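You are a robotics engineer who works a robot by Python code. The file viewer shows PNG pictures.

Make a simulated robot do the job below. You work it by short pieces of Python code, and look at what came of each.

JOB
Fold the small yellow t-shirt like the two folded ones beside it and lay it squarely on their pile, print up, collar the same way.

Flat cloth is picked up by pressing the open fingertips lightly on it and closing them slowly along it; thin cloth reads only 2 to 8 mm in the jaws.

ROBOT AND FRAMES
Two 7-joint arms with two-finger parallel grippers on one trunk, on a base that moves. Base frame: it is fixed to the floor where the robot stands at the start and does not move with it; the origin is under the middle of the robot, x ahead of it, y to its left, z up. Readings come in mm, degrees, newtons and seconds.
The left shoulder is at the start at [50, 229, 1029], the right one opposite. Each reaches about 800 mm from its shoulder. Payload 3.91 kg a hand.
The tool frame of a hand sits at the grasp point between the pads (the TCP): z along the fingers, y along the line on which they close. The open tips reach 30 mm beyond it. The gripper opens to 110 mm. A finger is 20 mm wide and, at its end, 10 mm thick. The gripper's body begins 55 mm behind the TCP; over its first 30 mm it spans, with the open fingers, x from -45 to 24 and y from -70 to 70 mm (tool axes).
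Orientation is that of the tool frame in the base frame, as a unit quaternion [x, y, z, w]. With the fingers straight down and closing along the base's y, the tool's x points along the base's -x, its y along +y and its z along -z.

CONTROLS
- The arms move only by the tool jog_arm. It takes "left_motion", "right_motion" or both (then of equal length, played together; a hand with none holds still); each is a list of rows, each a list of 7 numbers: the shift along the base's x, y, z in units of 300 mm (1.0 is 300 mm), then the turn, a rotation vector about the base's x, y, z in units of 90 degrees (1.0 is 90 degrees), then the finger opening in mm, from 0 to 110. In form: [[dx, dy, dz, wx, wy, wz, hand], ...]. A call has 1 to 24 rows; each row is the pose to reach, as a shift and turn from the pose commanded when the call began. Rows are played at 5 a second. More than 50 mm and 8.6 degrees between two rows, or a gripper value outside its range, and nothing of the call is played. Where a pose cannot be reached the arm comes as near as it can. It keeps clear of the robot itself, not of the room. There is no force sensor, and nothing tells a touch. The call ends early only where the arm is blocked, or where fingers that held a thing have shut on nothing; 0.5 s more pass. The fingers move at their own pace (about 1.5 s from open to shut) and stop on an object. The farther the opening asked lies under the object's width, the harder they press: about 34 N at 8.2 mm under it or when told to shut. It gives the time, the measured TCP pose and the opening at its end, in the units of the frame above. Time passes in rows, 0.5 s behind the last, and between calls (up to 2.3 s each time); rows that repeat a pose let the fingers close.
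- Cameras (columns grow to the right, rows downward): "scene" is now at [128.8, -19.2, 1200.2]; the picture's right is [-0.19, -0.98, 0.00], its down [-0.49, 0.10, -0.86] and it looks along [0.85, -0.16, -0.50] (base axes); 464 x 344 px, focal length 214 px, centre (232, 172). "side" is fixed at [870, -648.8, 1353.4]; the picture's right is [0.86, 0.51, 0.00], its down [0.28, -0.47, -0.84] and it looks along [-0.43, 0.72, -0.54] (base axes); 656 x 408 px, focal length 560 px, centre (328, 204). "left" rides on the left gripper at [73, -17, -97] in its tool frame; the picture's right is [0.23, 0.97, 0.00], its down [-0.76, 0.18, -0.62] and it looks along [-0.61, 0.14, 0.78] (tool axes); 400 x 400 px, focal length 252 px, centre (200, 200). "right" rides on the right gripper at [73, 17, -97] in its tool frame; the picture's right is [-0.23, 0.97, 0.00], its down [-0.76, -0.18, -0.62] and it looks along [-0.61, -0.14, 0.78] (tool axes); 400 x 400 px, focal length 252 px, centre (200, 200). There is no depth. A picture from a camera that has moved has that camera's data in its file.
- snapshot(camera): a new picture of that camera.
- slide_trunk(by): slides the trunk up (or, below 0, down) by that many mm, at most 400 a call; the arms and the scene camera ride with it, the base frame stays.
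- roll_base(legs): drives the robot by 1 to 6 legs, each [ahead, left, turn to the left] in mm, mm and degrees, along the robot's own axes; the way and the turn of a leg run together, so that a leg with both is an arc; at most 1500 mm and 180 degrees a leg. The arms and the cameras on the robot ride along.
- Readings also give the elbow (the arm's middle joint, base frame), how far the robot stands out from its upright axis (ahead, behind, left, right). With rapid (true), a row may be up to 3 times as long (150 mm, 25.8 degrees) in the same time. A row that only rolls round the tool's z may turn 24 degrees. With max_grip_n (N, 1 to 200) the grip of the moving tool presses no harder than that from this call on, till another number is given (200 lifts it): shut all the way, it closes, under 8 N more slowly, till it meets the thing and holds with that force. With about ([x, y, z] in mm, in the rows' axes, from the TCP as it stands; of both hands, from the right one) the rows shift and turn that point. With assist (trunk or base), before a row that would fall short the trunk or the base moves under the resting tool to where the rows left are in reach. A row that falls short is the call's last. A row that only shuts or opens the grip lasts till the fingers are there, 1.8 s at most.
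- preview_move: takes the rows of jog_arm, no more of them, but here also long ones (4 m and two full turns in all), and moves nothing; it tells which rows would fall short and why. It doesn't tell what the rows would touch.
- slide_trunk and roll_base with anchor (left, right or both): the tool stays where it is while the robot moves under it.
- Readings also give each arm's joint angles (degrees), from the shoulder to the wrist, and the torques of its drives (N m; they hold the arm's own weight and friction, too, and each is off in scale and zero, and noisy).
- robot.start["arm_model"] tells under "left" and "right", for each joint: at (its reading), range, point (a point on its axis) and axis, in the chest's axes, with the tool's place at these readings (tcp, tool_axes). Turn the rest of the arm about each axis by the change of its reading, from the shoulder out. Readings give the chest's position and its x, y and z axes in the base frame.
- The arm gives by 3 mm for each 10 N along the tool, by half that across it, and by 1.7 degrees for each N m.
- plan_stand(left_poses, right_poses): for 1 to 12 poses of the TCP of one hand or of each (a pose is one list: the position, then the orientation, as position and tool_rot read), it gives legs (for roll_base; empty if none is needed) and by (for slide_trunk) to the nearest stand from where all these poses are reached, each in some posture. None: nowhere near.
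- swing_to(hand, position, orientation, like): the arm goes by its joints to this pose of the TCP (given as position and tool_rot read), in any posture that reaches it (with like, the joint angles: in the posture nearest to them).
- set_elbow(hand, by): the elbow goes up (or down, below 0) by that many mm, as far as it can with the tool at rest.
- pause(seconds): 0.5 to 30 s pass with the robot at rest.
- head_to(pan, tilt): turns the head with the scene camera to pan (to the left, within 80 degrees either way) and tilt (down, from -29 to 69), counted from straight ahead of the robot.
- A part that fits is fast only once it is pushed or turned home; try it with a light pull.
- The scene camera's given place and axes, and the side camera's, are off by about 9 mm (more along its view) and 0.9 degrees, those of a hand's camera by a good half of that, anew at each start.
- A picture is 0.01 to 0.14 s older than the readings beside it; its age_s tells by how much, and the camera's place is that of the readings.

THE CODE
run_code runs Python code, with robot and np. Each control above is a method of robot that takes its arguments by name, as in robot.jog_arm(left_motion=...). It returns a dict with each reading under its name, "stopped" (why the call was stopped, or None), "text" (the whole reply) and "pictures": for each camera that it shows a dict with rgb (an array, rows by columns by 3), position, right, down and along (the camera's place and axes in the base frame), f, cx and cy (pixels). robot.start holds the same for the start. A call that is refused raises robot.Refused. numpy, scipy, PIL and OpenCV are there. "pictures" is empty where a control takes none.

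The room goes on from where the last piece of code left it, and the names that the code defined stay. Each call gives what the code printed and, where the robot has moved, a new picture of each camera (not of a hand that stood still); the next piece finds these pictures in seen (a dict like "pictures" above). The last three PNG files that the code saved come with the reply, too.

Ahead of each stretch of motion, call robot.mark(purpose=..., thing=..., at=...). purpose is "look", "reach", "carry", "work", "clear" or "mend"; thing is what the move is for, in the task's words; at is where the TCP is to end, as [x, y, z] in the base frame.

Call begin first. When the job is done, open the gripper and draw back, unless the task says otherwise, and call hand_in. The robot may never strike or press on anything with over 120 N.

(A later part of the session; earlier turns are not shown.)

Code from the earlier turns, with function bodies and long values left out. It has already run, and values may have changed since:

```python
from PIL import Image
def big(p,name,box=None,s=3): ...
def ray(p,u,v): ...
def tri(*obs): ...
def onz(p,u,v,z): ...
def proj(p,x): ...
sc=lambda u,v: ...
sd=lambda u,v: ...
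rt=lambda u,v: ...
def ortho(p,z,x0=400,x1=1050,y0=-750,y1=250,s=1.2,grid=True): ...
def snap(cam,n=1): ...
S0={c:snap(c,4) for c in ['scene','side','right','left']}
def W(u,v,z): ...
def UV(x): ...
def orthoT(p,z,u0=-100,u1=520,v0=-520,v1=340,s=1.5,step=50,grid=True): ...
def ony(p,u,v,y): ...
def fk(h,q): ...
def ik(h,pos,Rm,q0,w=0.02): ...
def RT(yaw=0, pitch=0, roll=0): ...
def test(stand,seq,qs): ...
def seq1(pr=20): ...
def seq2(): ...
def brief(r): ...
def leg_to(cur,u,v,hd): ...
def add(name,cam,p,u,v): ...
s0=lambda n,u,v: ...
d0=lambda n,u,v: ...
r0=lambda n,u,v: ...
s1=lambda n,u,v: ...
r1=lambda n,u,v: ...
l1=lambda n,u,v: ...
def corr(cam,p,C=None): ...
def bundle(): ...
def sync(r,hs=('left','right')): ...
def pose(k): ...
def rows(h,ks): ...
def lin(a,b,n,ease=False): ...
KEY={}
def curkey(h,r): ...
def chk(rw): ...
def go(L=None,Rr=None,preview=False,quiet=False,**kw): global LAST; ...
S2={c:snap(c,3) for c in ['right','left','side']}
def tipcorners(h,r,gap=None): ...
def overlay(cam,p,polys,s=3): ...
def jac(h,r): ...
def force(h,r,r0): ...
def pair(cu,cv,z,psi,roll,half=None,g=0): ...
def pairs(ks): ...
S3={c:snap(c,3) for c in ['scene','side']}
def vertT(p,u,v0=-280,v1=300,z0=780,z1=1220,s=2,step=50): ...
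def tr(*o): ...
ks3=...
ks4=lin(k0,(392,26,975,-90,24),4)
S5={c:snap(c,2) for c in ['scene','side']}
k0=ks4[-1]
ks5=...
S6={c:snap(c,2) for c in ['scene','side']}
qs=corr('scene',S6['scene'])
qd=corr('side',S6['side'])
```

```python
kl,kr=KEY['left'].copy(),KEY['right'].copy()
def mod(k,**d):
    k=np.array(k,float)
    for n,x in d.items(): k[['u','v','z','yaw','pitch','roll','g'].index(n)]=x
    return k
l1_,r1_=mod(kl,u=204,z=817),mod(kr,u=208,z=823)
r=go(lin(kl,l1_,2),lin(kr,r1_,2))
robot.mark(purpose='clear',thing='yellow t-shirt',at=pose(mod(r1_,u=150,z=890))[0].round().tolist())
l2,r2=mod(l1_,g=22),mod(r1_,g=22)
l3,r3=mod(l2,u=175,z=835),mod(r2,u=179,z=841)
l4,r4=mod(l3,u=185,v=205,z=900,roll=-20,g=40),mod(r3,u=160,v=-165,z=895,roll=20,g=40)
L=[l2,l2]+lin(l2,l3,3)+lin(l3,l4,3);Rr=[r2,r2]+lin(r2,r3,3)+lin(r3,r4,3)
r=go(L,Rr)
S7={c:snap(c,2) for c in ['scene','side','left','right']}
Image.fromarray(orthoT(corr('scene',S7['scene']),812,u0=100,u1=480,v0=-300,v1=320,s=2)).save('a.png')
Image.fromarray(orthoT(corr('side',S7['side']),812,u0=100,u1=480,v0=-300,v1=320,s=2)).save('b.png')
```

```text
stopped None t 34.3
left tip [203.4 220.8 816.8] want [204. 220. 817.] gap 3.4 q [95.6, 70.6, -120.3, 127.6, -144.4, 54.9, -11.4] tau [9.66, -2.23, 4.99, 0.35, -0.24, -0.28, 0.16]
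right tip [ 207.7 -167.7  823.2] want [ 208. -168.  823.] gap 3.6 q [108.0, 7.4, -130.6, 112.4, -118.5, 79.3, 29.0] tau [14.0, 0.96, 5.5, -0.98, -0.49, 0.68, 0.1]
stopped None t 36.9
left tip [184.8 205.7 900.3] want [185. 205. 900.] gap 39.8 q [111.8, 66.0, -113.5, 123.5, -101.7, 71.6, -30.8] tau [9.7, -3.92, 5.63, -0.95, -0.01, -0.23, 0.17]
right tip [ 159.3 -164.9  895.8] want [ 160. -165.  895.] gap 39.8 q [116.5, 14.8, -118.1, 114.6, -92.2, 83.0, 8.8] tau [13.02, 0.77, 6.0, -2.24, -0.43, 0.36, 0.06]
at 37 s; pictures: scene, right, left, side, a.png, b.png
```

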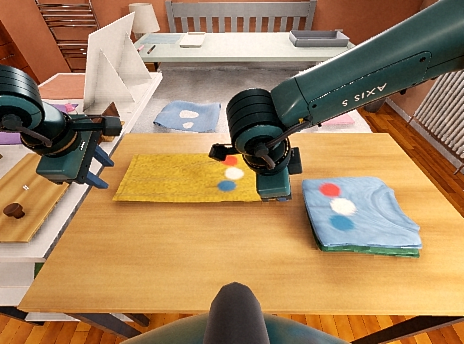

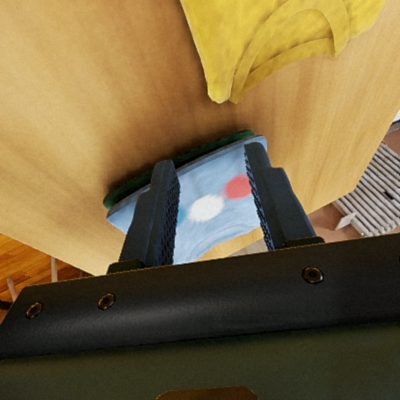

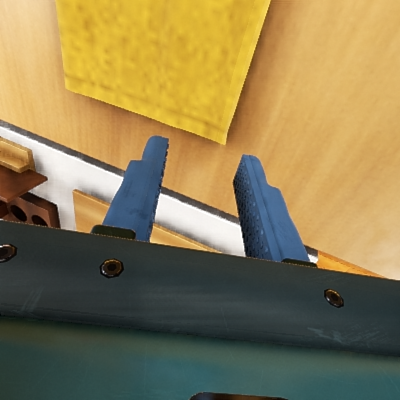

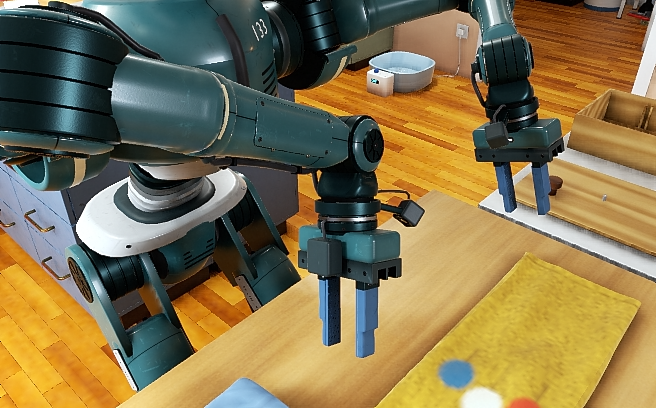

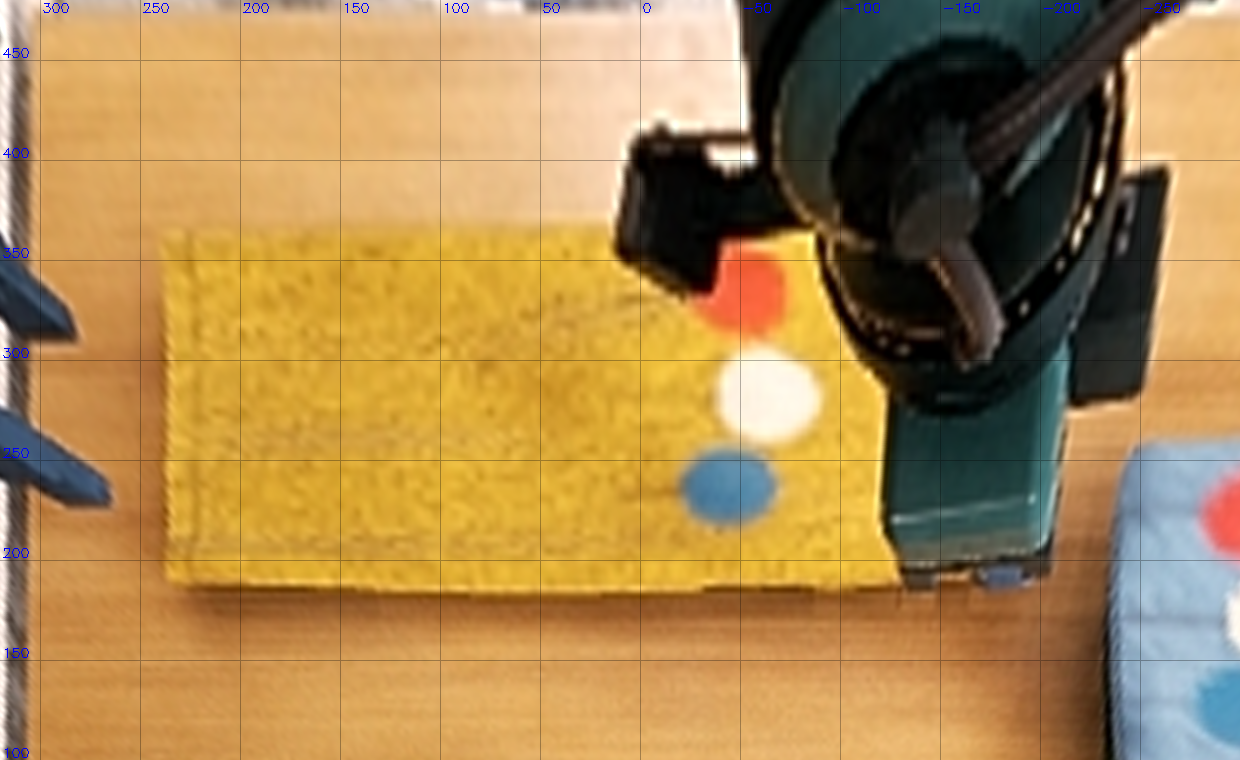

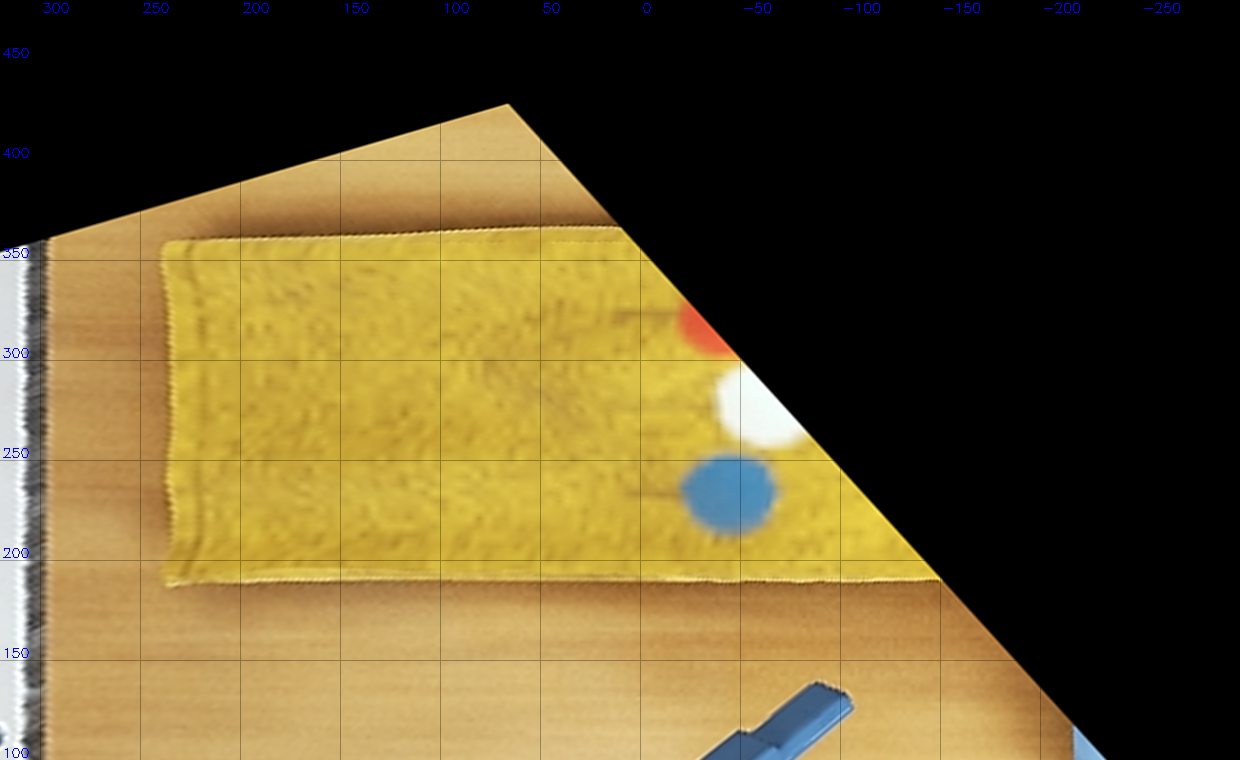

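```python
def gpts(k):
    p,R,g=pose(k);R=R.as_matrix()
    G=[[x,y,z] for x in np.linspace(-48,26,6) for y in np.linspace(-70,70,11) for z in np.linspace(-55,-115,5)]
    G+=[[45*np.cos(a),45*np.sin(a),z] for a in np.linspace(0,6.28,16) for z in np.linspace(-115,-230,8)]
    G+=[[x,y,z] for x in(55,75,95) for y in(-35,0,35) for z in(-85,-115)]
    return p+np.array(G)@R.T
def clear(L,Rr): return [int(np.linalg.norm(gpts(a)[:,None]-gpts(b)[None],axis=-1).min()) for a,b in zip(L,Rr)]
def bez(a,c,b,n):
    a,c,b=[np.array(x,float) for x in(a,c,b)]
    return [(1-t)**2*a+2*t*(1-t)*c+t*t*b for t in np.arange(1,n+1)/n]
VM=23
PL=np.array((347,VM,838,180,-12,0,58.));PR=np.array((217,VM,842,0,25,0,58.))
L=bez(KEY['left'],(347,130,900,145,-6,-8,58),PL,14);Rr=bez(KEY['right'],(175,-50,895,-35,23,8,58),PR,14)
print(clear(L,Rr))
L2=[mod(PL,z=806)]+lin(mod(PL,z=806),mod(PL,v=-70,z=1045),6);R2=[mod(PR,z=810)]+lin(mod(PR,z=810),mod(PR,v=-70,z=1049),6)
go(L+L2,Rr+R2,preview=True)
```

```text
[102, 90, 104, 104, 90, 85, 77, 61, 37, 17, 37, 50, 54, 50]
{'left_motion': (np.float64(42.7), np.float64(7.7)), 'right_motion': (np.float64(42.7), np.float64(7.8))}
every row is in reach
at 37 s; pictures: scene, side
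```

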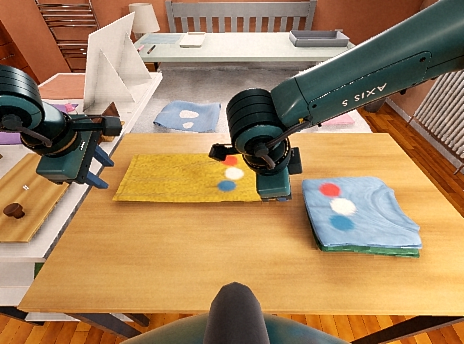

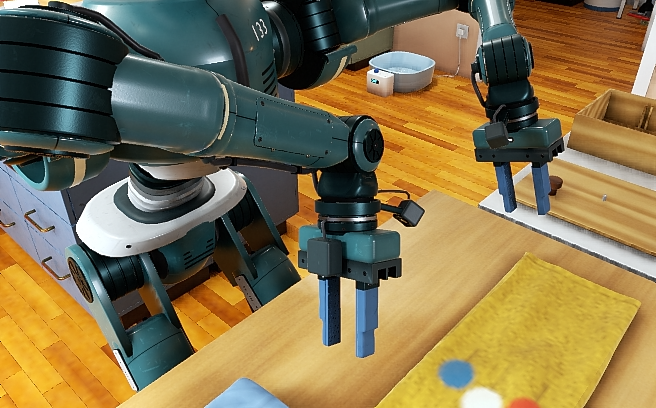

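```python
def blend(a,c,b,n,m):
    ks=bez(a,c,b,n)
    for i,k in enumerate(ks):
        t=min(1,(i+1)/m);k[3:]=np.array(a,float)[3:]*(1-t)+np.array(b,float)[3:]*t
    return ks
L=blend(KEY['left'],(347,170,905,0,0,0,0),PL,15,12);Rr=blend(KEY['right'],(150,-90,900,0,0,0,0),PR,15,12)
print(clear(L,Rr),chk(rows('left',L)),chk(rows('right',Rr)))
assert min(clear(L,Rr))>35
robot.mark(purpose='reach',thing='yellow t-shirt',at=pose(mod(PR,z=810))[0].round().tolist())
r=go(L,Rr);Rfree=r
for h in ['left','right']:
    p=snap(h,2);tc=tipcorners(h,r)
    Image.fromarray(overlay(h,p,[(t,(255,0,0)) for t in tc]+[([np.r_[x[:2],812] for x in t],(0,255,0)) for t in tc])[:750]).save(h+'.png')
```

```text
[115, 110, 129, 136, 133, 127, 125, 110, 85, 56, 53, 68, 64, 59, 50] (np.float64(22.5), np.float64(7.7)) (np.float64(18.7), np.float64(7.7))
stopped None t 40.4
left tip [345.5  23.1 837.9] want [347.  23. 838.] gap 56.4 q [94.7, 15.8, -107.9, 66.4, -88.7, 69.2, 51.3] tau [17.19, -1.24, 5.11, -1.1, -0.07, -0.37, 0.21]
right tip [216.3  23.2 842.5] want [217.  23. 842.] gap 56.4 q [105.4, -6.0, -116.8, 88.2, -99.7, 64.5, -81.4] tau [15.17, 3.02, 6.94, -2.02, -0.49, -0.02, 0.06]
at 40 s; pictures: scene, right, left, side, left.png, right.png
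```

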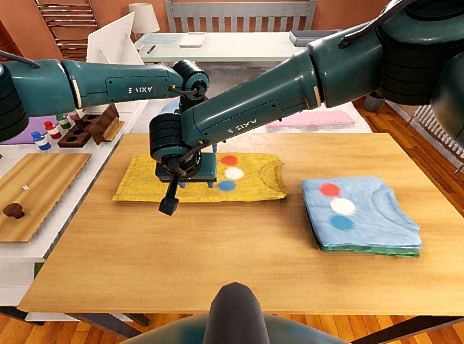

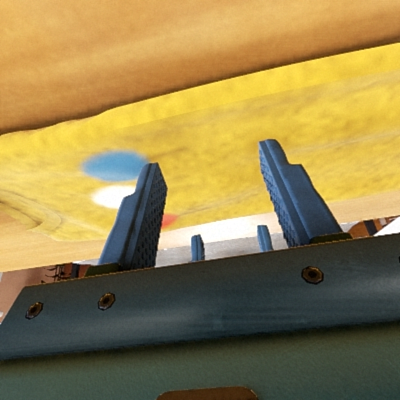

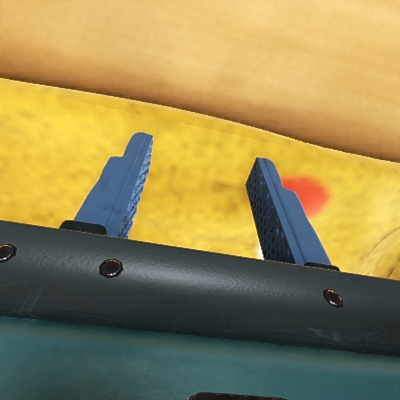

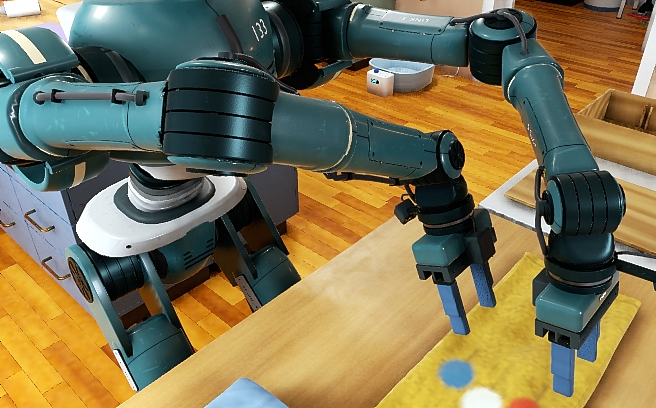

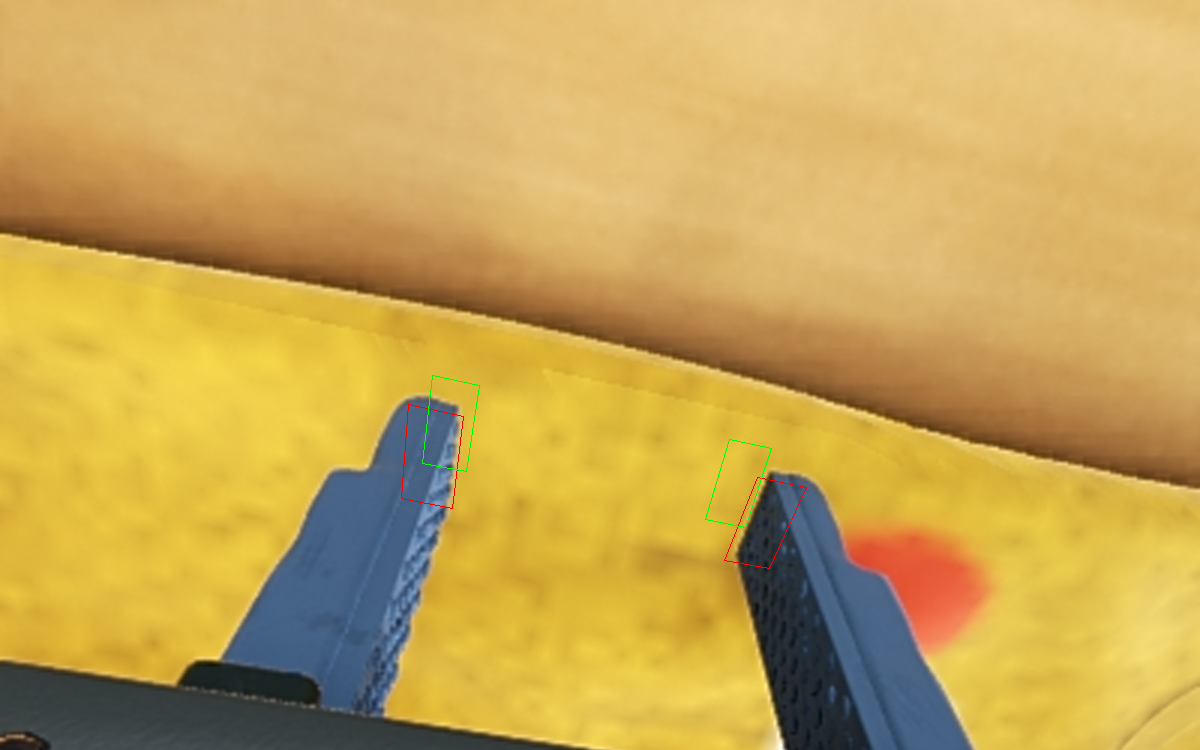

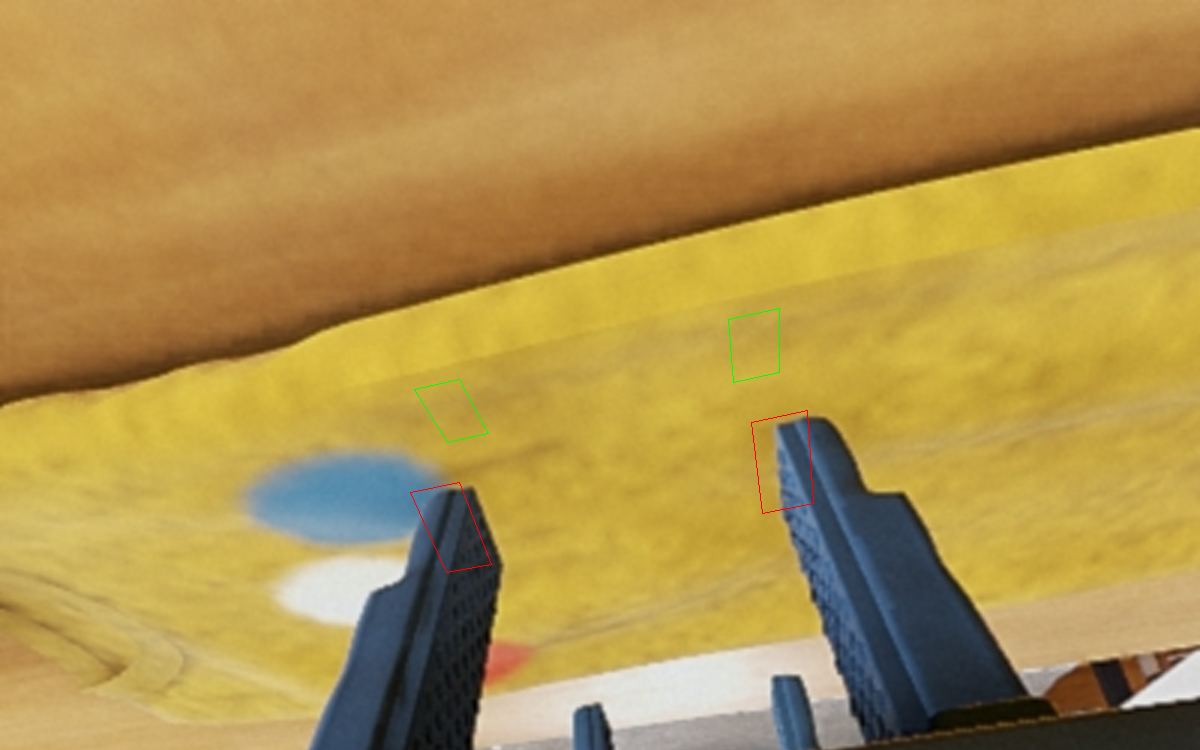

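```python
L=lin(PL,mod(PL,z=812),2)+lin(mod(PL,z=812),mod(PL,z=804),2);Rr=lin(PR,mod(PR,z=815),2)+lin(mod(PR,z=815),mod(PR,z=807),2)
r=go(L,Rr)
for h in['left','right']: print(h,force(h,r,Rfree))
```

```text
stopped None t 41.6
left tip [346.3  23.7 805.7] want [347.  23. 804.] gap 56.4 q [91.4, 15.0, -108.9, 64.7, -90.4, 66.3, 51.3] tau [16.31, -0.71, 4.33, -0.75, 0.03, -0.22, 0.22]
right tip [217.1  22.8 810.5] want [217.  23. 807.] gap 56.4 q [101.9, -7.2, -119.5, 86.7, -103.2, 62.3, -79.3] tau [12.55, 1.38, 5.05, -1.03, 0.04, -0.1, 0.02]
left [ 1.5 -1.2  1. ]
right [ 0.7 -1.   6.8]
at 42 s; pictures: scene, right, left, side
```

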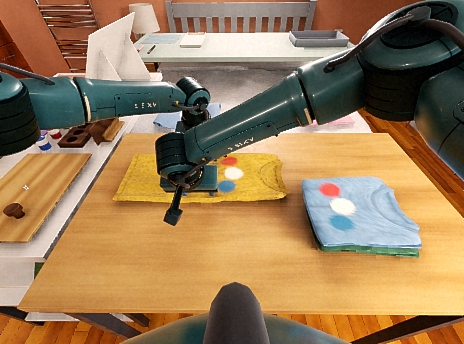

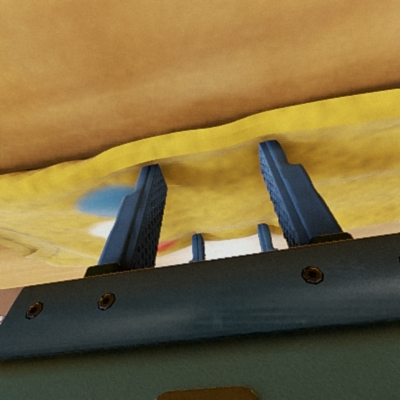

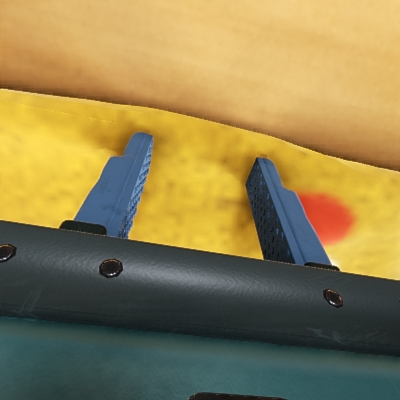

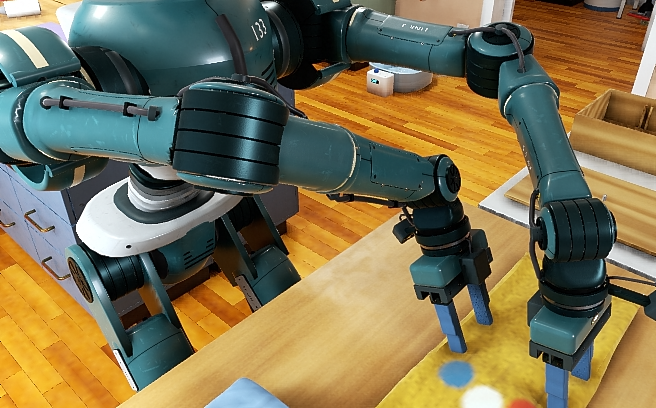

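```python
gs=[58,51,45,39,33,27,21,14,7,0,0]
L=[mod(PL,z=801.5,g=g) for g in gs];Rr=[mod(PR,z=807,g=g) for g in gs]
r=go(L,Rr)
for h in['left','right']: print(h,force(h,r,Rfree))
big(snap('side',2),'a.png',(360,220,656,408),4)
```

```text
stopped None t 50.3
left tip [346.3  23.  805.6] want [347.   23.  801.5] gap 8.4 q [91.4, 15.1, -108.9, 65.0, -90.6, 66.0, 51.6] tau [13.65, -0.72, 3.1, -0.92, 0.1, -0.06, 0.17]
right tip [217.3  23.4 810.7] want [217.  23. 807.] gap 8.4 q [101.8, -7.2, -119.5, 86.7, -103.3, 62.2, -79.2] tau [11.99, 1.46, 4.7, -1.13, 0.17, 0.04, -0.01]
left [ 0.2 -1.   6.3]
right [ 0.2 -0.9  8.3]
at 50 s; pictures: scene, right, left, side, a.png
```

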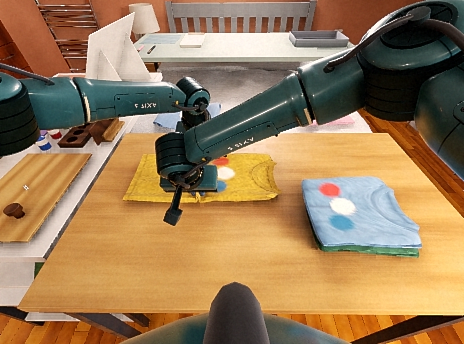

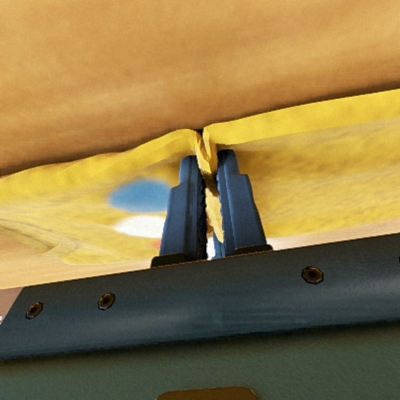

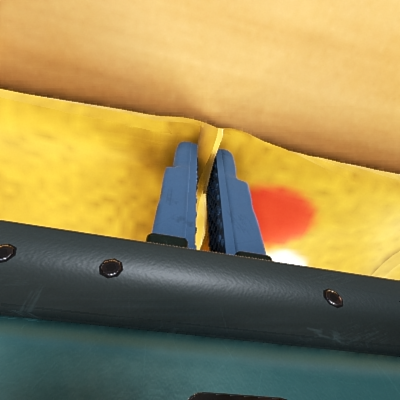

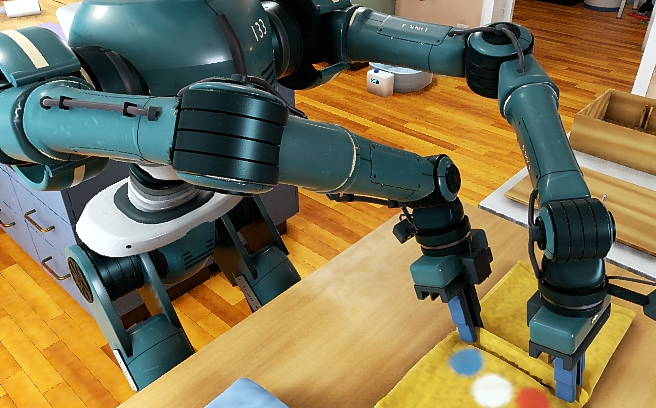

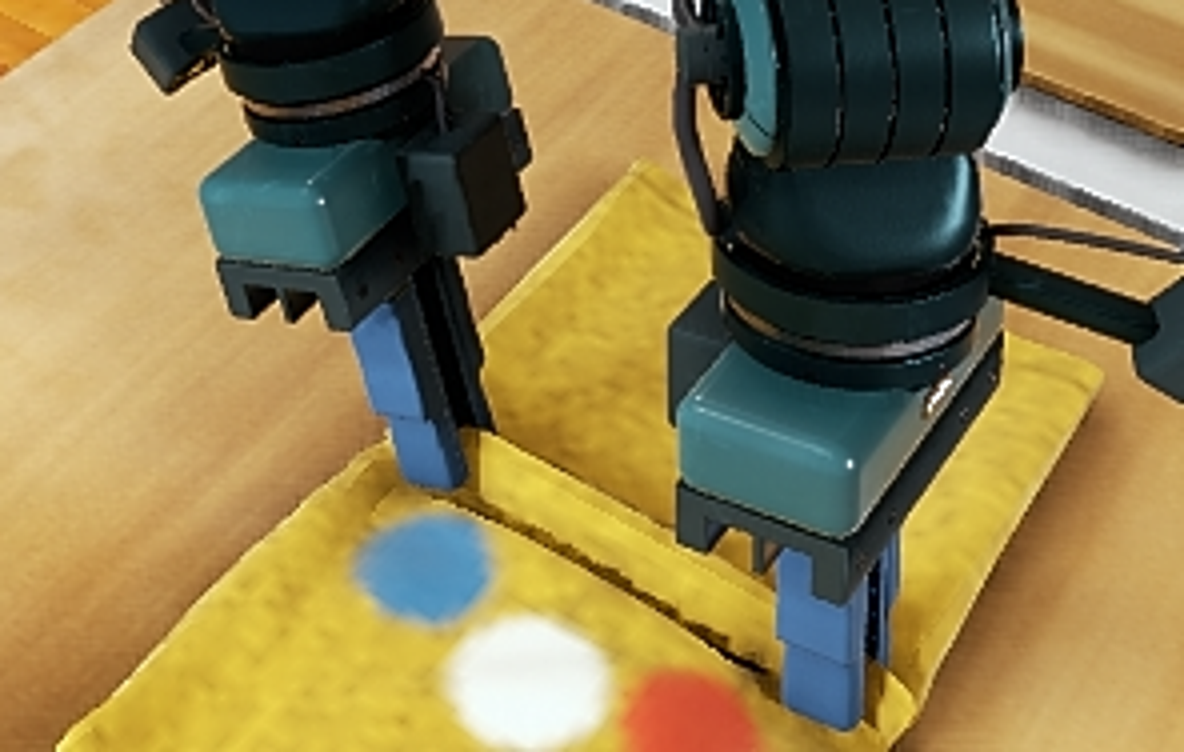

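```python
def pair2(du,v,z,roll,g=0):
    return (347+du,v,z,180,-12,roll,g),(217+du,v,z+5,0,25,-roll,g)
def pairs2(ks):
    p=[pair2(*k) for k in ks];return [a for a,b in p],[b for a,b in p]
ks=lin((0,23,805,0),(0,10,850,0),3)+lin((0,10,850,0),(0,-65,1020,0),7)+bez((0,-65,1020,0),(-10,-85,1080,0),(-123,-150,1088,0),7)
go(*pairs2(ks),preview=True)
robot.mark(purpose='carry',thing='yellow t-shirt',at=pose(pair2(-123,-245,862,30)[1])[0].round().tolist())
r=go(*pairs2(ks))
S8={c:snap(c,2) for c in ['scene','side']}
```

```text
{'left_motion': (np.float64(35.1), np.float64(0.0)), 'right_motion': (np.float64(35.1), np.float64(0.0))}
every row is in reach
stopped None t 54.3
left tip [ 222.7 -149.4 1088.2] want [ 224. -150. 1088.] gap 8.2 q [119.9, -4.2, -93.3, 63.8, -71.9, 93.9, 68.2] tau [14.1, 2.92, 4.87, -2.74, 0.05, -0.16, 0.18]
right tip [  94.4 -150.6 1093.1] want [  94. -150. 1093.] gap 8.2 q [137.5, 33.5, -95.4, 124.1, -70.4, 85.7, -90.9] tau [9.28, -0.88, 5.51, -4.44, -0.36, 0.06, -0.01]
at 55 s; pictures: scene, right, left, side
```

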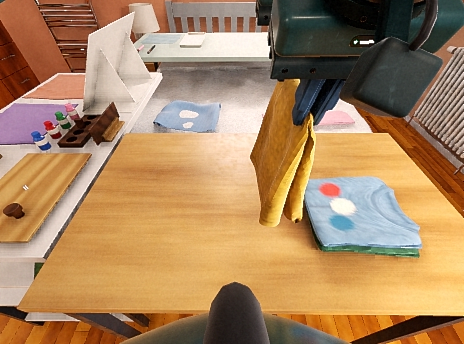

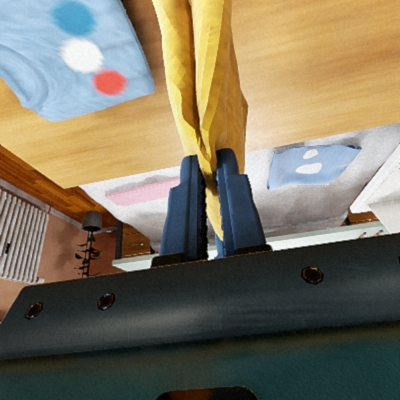

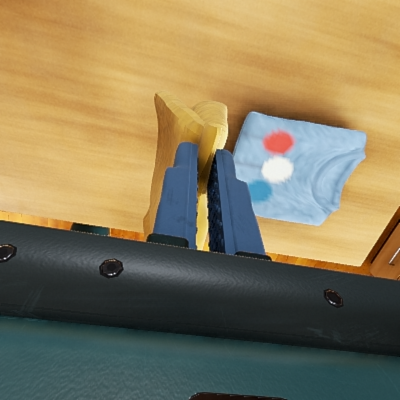

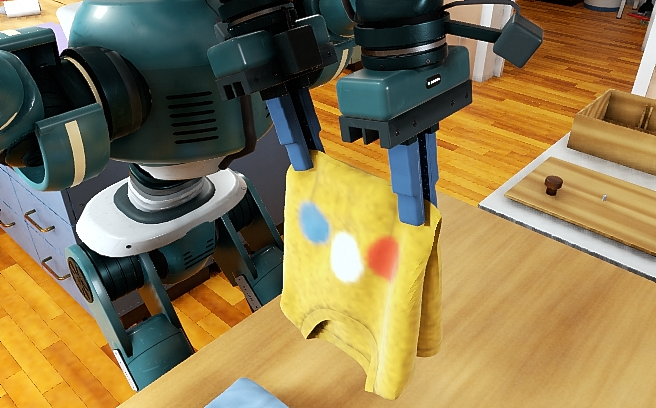

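```python
big(S8['scene'],'a.png',(230,70,350,240),6)
big(S8['side'],'b.png',(260,130,470,408),4)
qs=corr('scene',S8['scene']);qd=corr('side',S8['side'])
qs1={h:r[h+'_joint angles'] for h in['left','right']}
def sq(v,z,roll):
    a,b=pair2(-123,v,z,roll);return (f'{v},{z}',{'left':(a[:3],RT(*a[3:6])),'right':(b[:3],RT(*b[3:6]))})
for sv in(-220,-260):
    print(sv);test((-260,sv,0,1099),[sq(-330,1088,0),sq(-450,1065,10),sq(-430,1035,15),sq(-340,950,25),sq(-245,865,35),sq(-190,920,30)],qs1)
```

```text
-220
-330,1088: l e=0 q=[120, -10, -93, 57, -72, 94, 67] elb=[313, 158, 149] r e=0 q=[138, 39, -96, 127, -71, 87, -94] elb=[222, -408, 187]  dmin 146
-450,1065: l e=16 q=[115, -22, -90, 45, -75, 83, 69] elb=[305, 94, 116] r e=0 q=[139, 58, -101, 135, -77, 96, -109] elb=[173, -481, 134]  dmin 141
-430,1035: l e=0 q=[111, -17, -91, 53, -76, 78, 72] elb=[322, 120, 104] r e=0 q=[135, 50, -104, 137, -81, 95, -101] elb=[204, -453, 150]  dmin 146
-340,950: l e=0 q=[101, 9, -96, 87, -86, 60, 82] elb=[354, 259, 59] r e=0 q=[123, 18, -109, 131, -89, 94, -79] elb=[305, -307, 159]  dmin 147
-245,865: l e=0 q=[90, 31, -100, 102, -94, 43, 76] elb=[326, 372, -5] r e=0 q=[110, -11, -116, 109, -90, 97, -74] elb=[336, -153, 95]  dmin 147
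-190,920: l e=0 q=[97, 38, -97, 106, -86, 54, 70] elb=[304, 406, 28] r e=0 q=[114, -13, -106, 102, -85, 100, -78] elb=[323, -139, 117]  dmin 147
-260
-330,1088: l e=0 q=[120, -1, -93, 67, -72, 94, 68] elb=[319, 201, 153] r e=0 q=[138, 31, -95, 123, -70, 85, -90] elb=[238, -370, 203]  dmin 146
-450,1065: l e=0 q=[116, -18, -92, 48, -73, 85, 69] elb=[311, 114, 124] r e=0 q=[139, 49, -101, 133, -75, 94, -102] elb=[198, -449, 162]  dmin 146
-430,1035: l e=0 q=[112, -8, -93, 64, -75, 77, 75] elb=[332, 165, 114] r e=0 q=[136, 40, -103, 134, -79, 93, -95] elb=[227, -414, 175]  dmin 146
-340,950: l e=0 q=[103, 16, -97, 93, -85, 59, 81] elb=[347, 297, 63] r e=0 q=[125, 9, -109, 125, -85, 92, -77] elb=[307, -261, 171]  dmin 147
-245,865: l e=0 q=[90, 38, -101, 105, -91, 43, 70] elb=[307, 403, -2] r e=0 q=[112, -18, -116, 100, -86, 95, -76] elb=[321, -114, 100]  dmin 147
-190,920: l e=0 q=[98, 45, -98, 108, -83, 54, 65] elb=[282, 434, 28] r e=0 q=[116, -21, -107, 92, -82, 98, -81] elb=[307, -102, 120]  dmin 147
at 55 s; pictures: a.png, b.png
```

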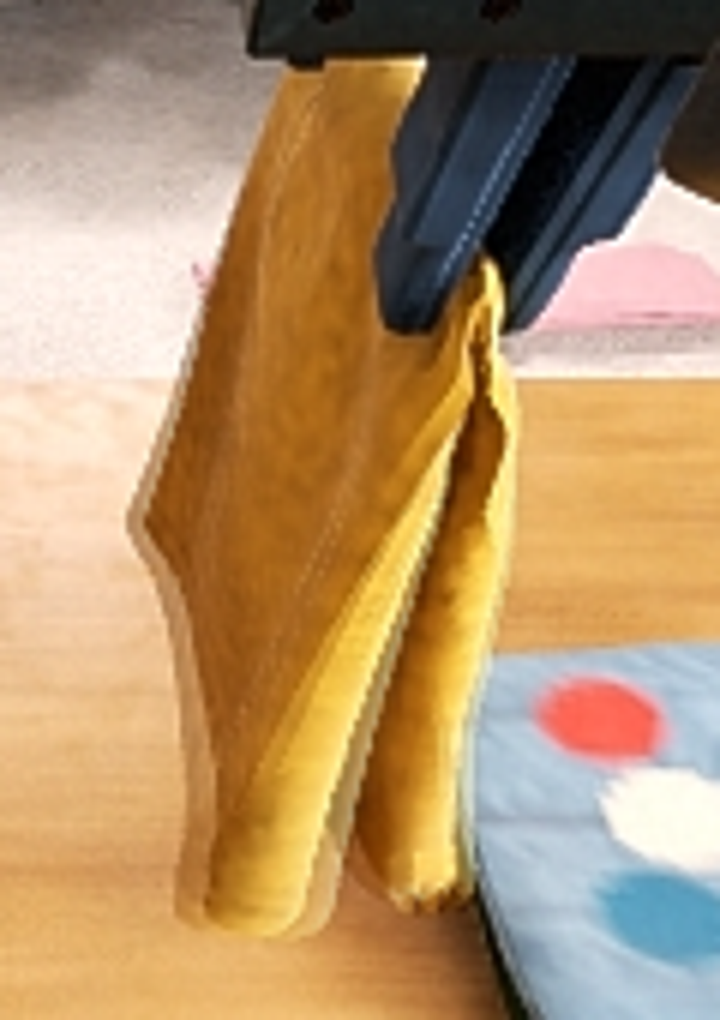

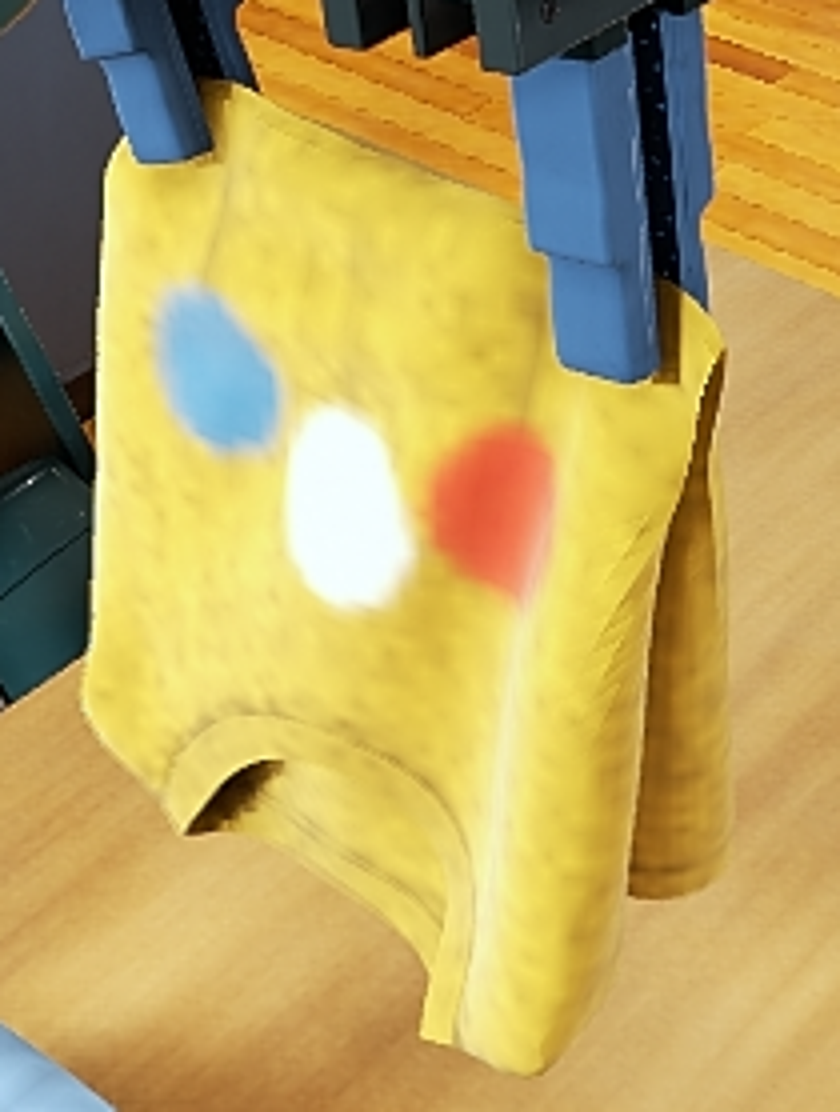

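```python
print(r['stands out'])
big(S3['left'],'a.png',(200,60,400,300),4)
big(S2['left'],'b.png',(0,150,400,300),3)
q=corr('left',S3['left'])
for z in(0,150,300): print(z,[UV(onz(q,a,b,z)) for a,b in[(254,120),(275,120),(147,228)]])
q=corr('right',S0['right']);big(S0['right'],'c.png',(0,40,160,160),5)
print([UV(onz(q,a,b,0)) for a,b in[(108,65),(113,68),(112,73)]])
poses=lambda h,ks:[[*pose(k)[0].tolist(),*pose(k)[1].as_quat().tolist()] for k in ks]
a,b=pairs2([(-123,-450,1065,12),(-123,-430,1035,15),(-123,-340,950,25),(-123,-245,865,35),(-123,-200,900,30)])
print(robot.plan_stand(left_poses=poses('left',a),right_poses=poses('right',b))['text'])
for st in[(-260,-190,-15,1099),(-260,-170,-22,1099)]:
    print(st);test(st,[sq(-330,1088,0),sq(-450,1065,10),sq(-430,1035,15),sq(-340,950,25),sq(-245,865,35),sq(-190,920,30)],qs1)
```

```text
[550.0, 300.0, 300.0, 440.0]
0 [array([-375.4, -158.5,    0. ]), array([-390.4, -254.3,    0. ]), array([-978.6,  531.5,    0. ])]
150 [array([-313. , -135.5,  150. ]), array([-326.1, -218.6,  150. ]), array([-836.7,  463.6,  150. ])]
300 [array([-250.7, -112.4,  300. ]), array([-261.8, -183. ,  300. ]), array([-694.9,  395.7,  300. ])]
[array([ -27.3, -573.9,    0. ]), array([ -15.1, -554.9,    0. ]), array([   4.7, -564.1,    0. ])]
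legs: [[0.0, -225.0, 0.0]]
by: 100.0
(-260, -190, -15, 1099)
-330,1088: l e=0 q=[121, 6, -96, 70, -72, 95, 79] elb=[318, 239, 156] r e=0 q=[133, 30, -94, 118, -73, 81, -106] elb=[256, -367, 188]  dmin 146
-450,1065: l e=0 q=[115, -11, -96, 49, -74, 86, 77] elb=[322, 148, 126] r e=0 q=[132, 46, -101, 125, -81, 87, -120] elb=[223, -437, 152]  dmin 146
-430,1035: l e=0 q=[113, -1, -96, 66, -77, 77, 84] elb=[336, 203, 118] r e=0 q=[131, 39, -103, 127, -86, 87, -113] elb=[245, -409, 161]  dmin 146
-340,950: l e=0 q=[105, 24, -100, 99, -90, 59, 95] elb=[332, 336, 73] r e=0 q=[122, 10, -108, 124, -93, 89, -91] elb=[313, -267, 160]  dmin 147
-245,865: l e=0 q=[94, 47, -106, 114, -104, 41, 93] elb=[276, 442, 11] r e=0 q=[112, -19, -114, 104, -94, 93, -84] elb=[320, -112, 99]  dmin 147
-190,920: l e=0 q=[102, 55, -103, 119, -92, 53, 83] elb=[239, 473, 37] r e=0 q=[116, -21, -104, 98, -89, 97, -87] elb=[307, -100, 118]  dmin 147
(-260, -170, -22, 1099)
-330,1088: l e=0 q=[121, 11, -98, 74, -72, 96, 83] elb=[314, 271, 158] r e=0 q=[130, 26, -93, 114, -74, 79, -113] elb=[269, -349, 184]  dmin 146
-450,1065: l e=0 q=[115, -5, -97, 54, -74, 86, 82] elb=[329, 183, 130] r e=0 q=[130, 41, -100, 119, -82, 83, -127] elb=[243, -416, 155]  dmin 146
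-430,1035: l e=0 q=[113, 5, -98, 70, -77, 77, 89] elb=[336, 236, 121] r e=0 q=[128, 35, -103, 122, -87, 83, -120] elb=[262, -389, 161]  dmin 146
-340,950: l e=0 q=[107, 30, -102, 103, -92, 60, 100] elb=[318, 366, 75] r e=0 q=[122, 8, -108, 121, -96, 86, -97] elb=[317, -254, 158]  dmin 147
-245,865: l e=0 q=[95, 53, -108, 119, -110, 42, 100] elb=[250, 466, 13] r e=0 q=[112, -21, -114, 103, -97, 91, -88] elb=[315, -101, 100]  dmin 147
-190,920: l e=0 q=[104, 62, -105, 123, -96, 54, 89] elb=[208, 495, 34] r e=0 q=[111, -22, -100, 98, -97, 100, -92] elb=[314, -95, 95]  dmin 147
at 57 s; pictures: scene, side, a.png, b.png, c.png
```

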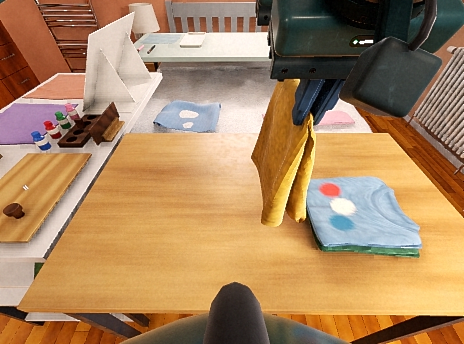

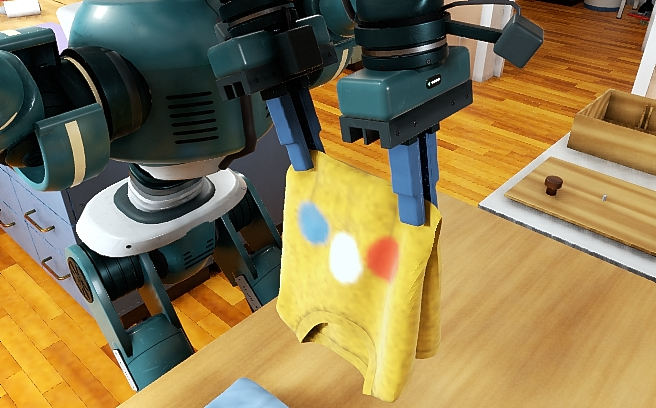

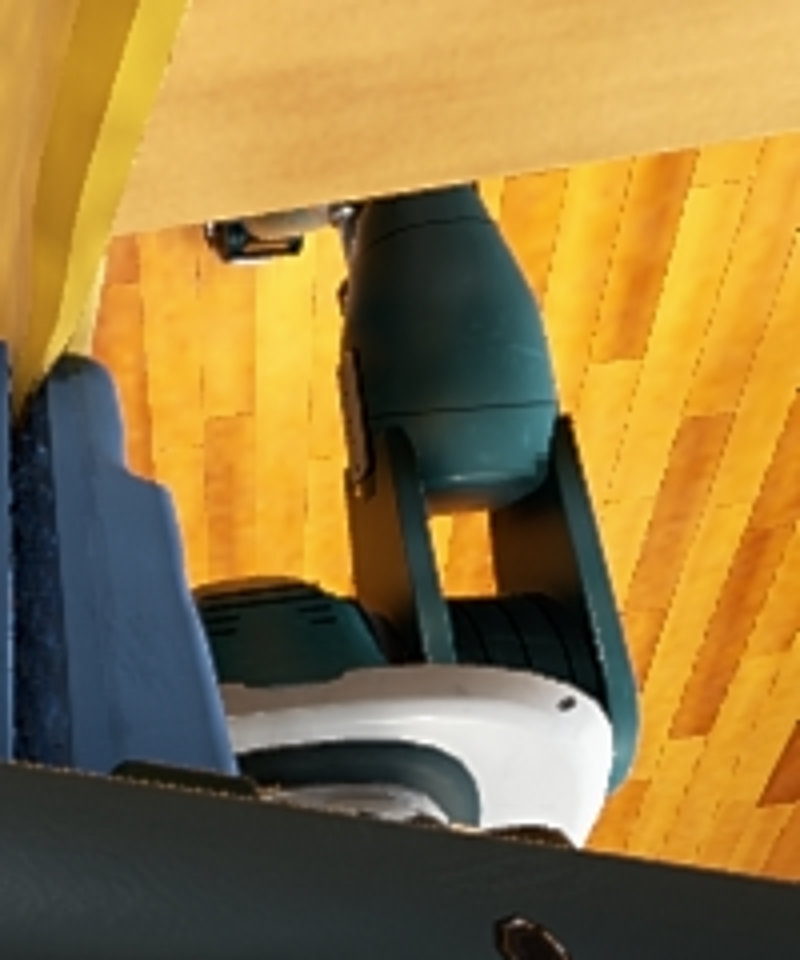

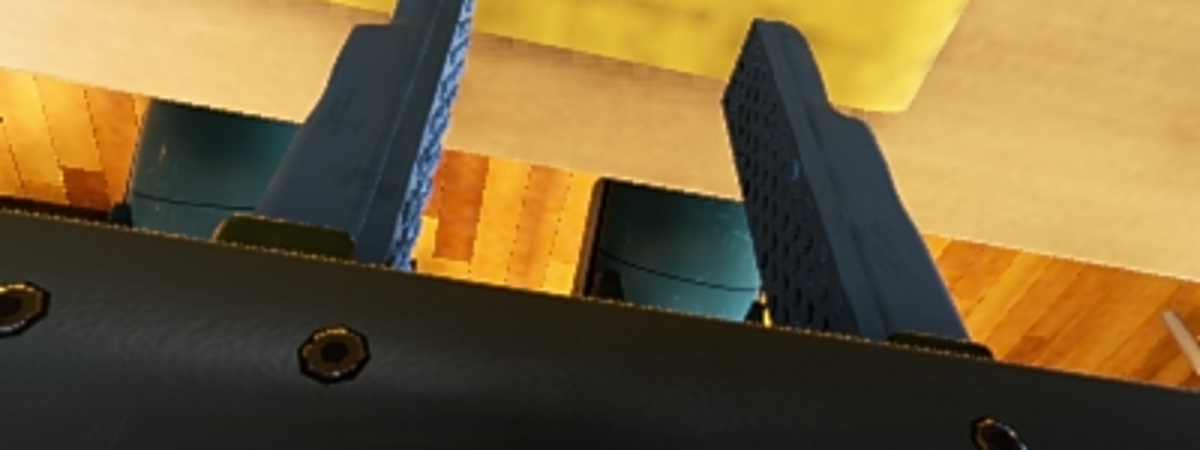

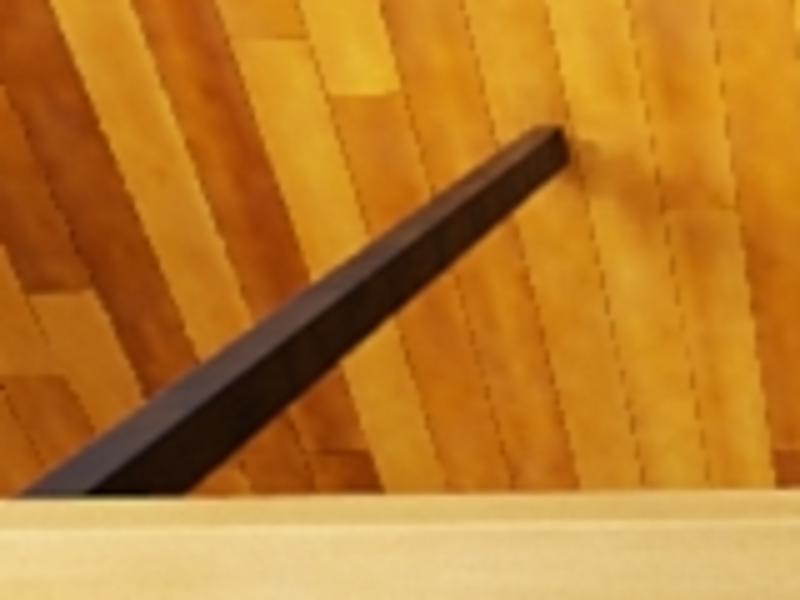

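```python
robot.mark(purpose='carry',thing='yellow t-shirt',at=pose(pair2(-123,-245,862,30)[1])[0].round().tolist())
r=robot.roll_base(legs=[[0,-180,0]]);brief(r);sync(r);LAST=r
for h in['left','right']: print(h,curkey(h,r)[0],r[h+'_tool_rot'])
print(UV([*r['robot x, y, heading'][:2],0]))
```

```text
stopped None t 59.0 base [244.6, -273.6, -11.5] chest [246.6, -276.6, 1099.1]
left tcpUV [ 216.4 -327.7 1117.9] gap 8.2 q [119.8, -4.2, -93.3, 63.7, -71.8, 93.9, 68.0] tau [14.17, 2.88, 4.45, -2.81, -0.04, -0.23, 0.17]
right tcpUV [  81.2 -328.9 1120.3] gap 8.2 q [137.5, 33.4, -95.3, 123.9, -70.2, 85.8, -90.9] tau [9.65, -0.88, 5.65, -4.41, -0.46, -0.03, 0.02]
left [ 222.5 -327.6 1088.5] [0.99, -0.099, 0.102, 0.009]
right [  93.8 -328.9 1093.1] [0.099, 0.972, -0.022, 0.214]
[-264.  -242.6    0. ]
at 59 s; pictures: scene, right, left, side
```

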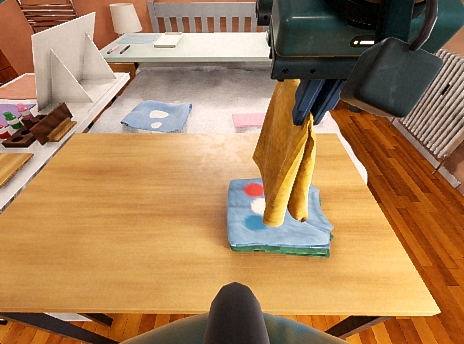

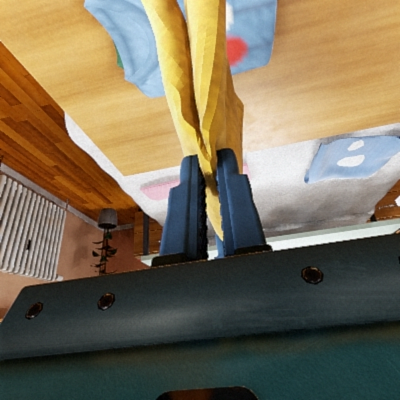

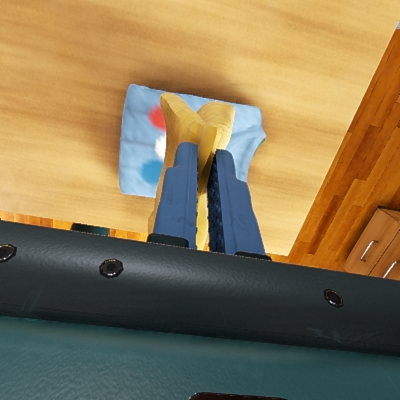

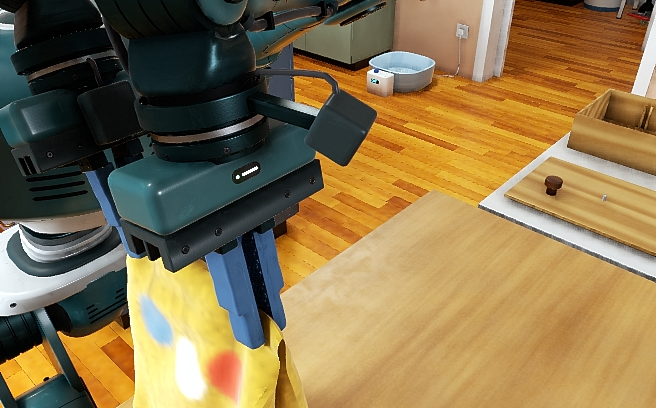

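```python
S9={c:snap(c,1) for c in ['scene','left','right']}
qs=corr('scene',S9['scene'])
big(S9['scene'],'a.png',(215,100,355,270),6)
q8s=corr('scene',S8['scene']);q8d=corr('side',S8['side'])
print('far hem',tr((q8s,230+137/6,70+520/6),(q8d,260+725/4,130+860/4)))
print('near shoulder',tr((q8s,230+425/6,70+905/6),(q8d,260+85/4,130+710/4)))
for n,(a,b),z in[('near neck',(187,834),875),('far neck',(424,1040),875),('far shoulder',(530,1076),895)]: print(n,UV(onz(q8d,260+a/4,130+b/4,z)))
for n,(a,b) in[('near hem L',(200,925)),('near hem R',(315,925)),('near sh L',(365,880)),('near sh R',(460,900)),('far hem',(137,520))]: print(n,UV(onz(q8s,230+a/6,70+b/6,896)))
Image.fromarray(orthoT(corr('left',S9['left']),836,u0=0,u1=320,v0=-520,v1=-180,s=2.5,step=20)).save('b.png')
Image.fromarray(orthoT(qs,836,u0=0,u1=320,v0=-520,v1=-180,s=2.5,step=20)).save('c.png')
```

```text
far hem (array([ 237. , -105.2,  912.2]), [0.8, 0.8])
near shoulder (array([  70. , -177.5,  910.2]), [0.2, 0.2])
near neck [ 101.  -168.4  875. ]
far neck [ 197.3 -178.4  875. ]
far shoulder [ 232.9 -182.   895. ]
near hem L [  72.  -114.9  896. ]
near hem R [  72.  -148.9  896. ]
near sh L [  87.6 -166.6  896. ]
near sh R [  80.5 -193.8  896. ]
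far hem [ 254.8 -108.   896. ]
at 61 s; pictures: a.png, b.png, c.png
```

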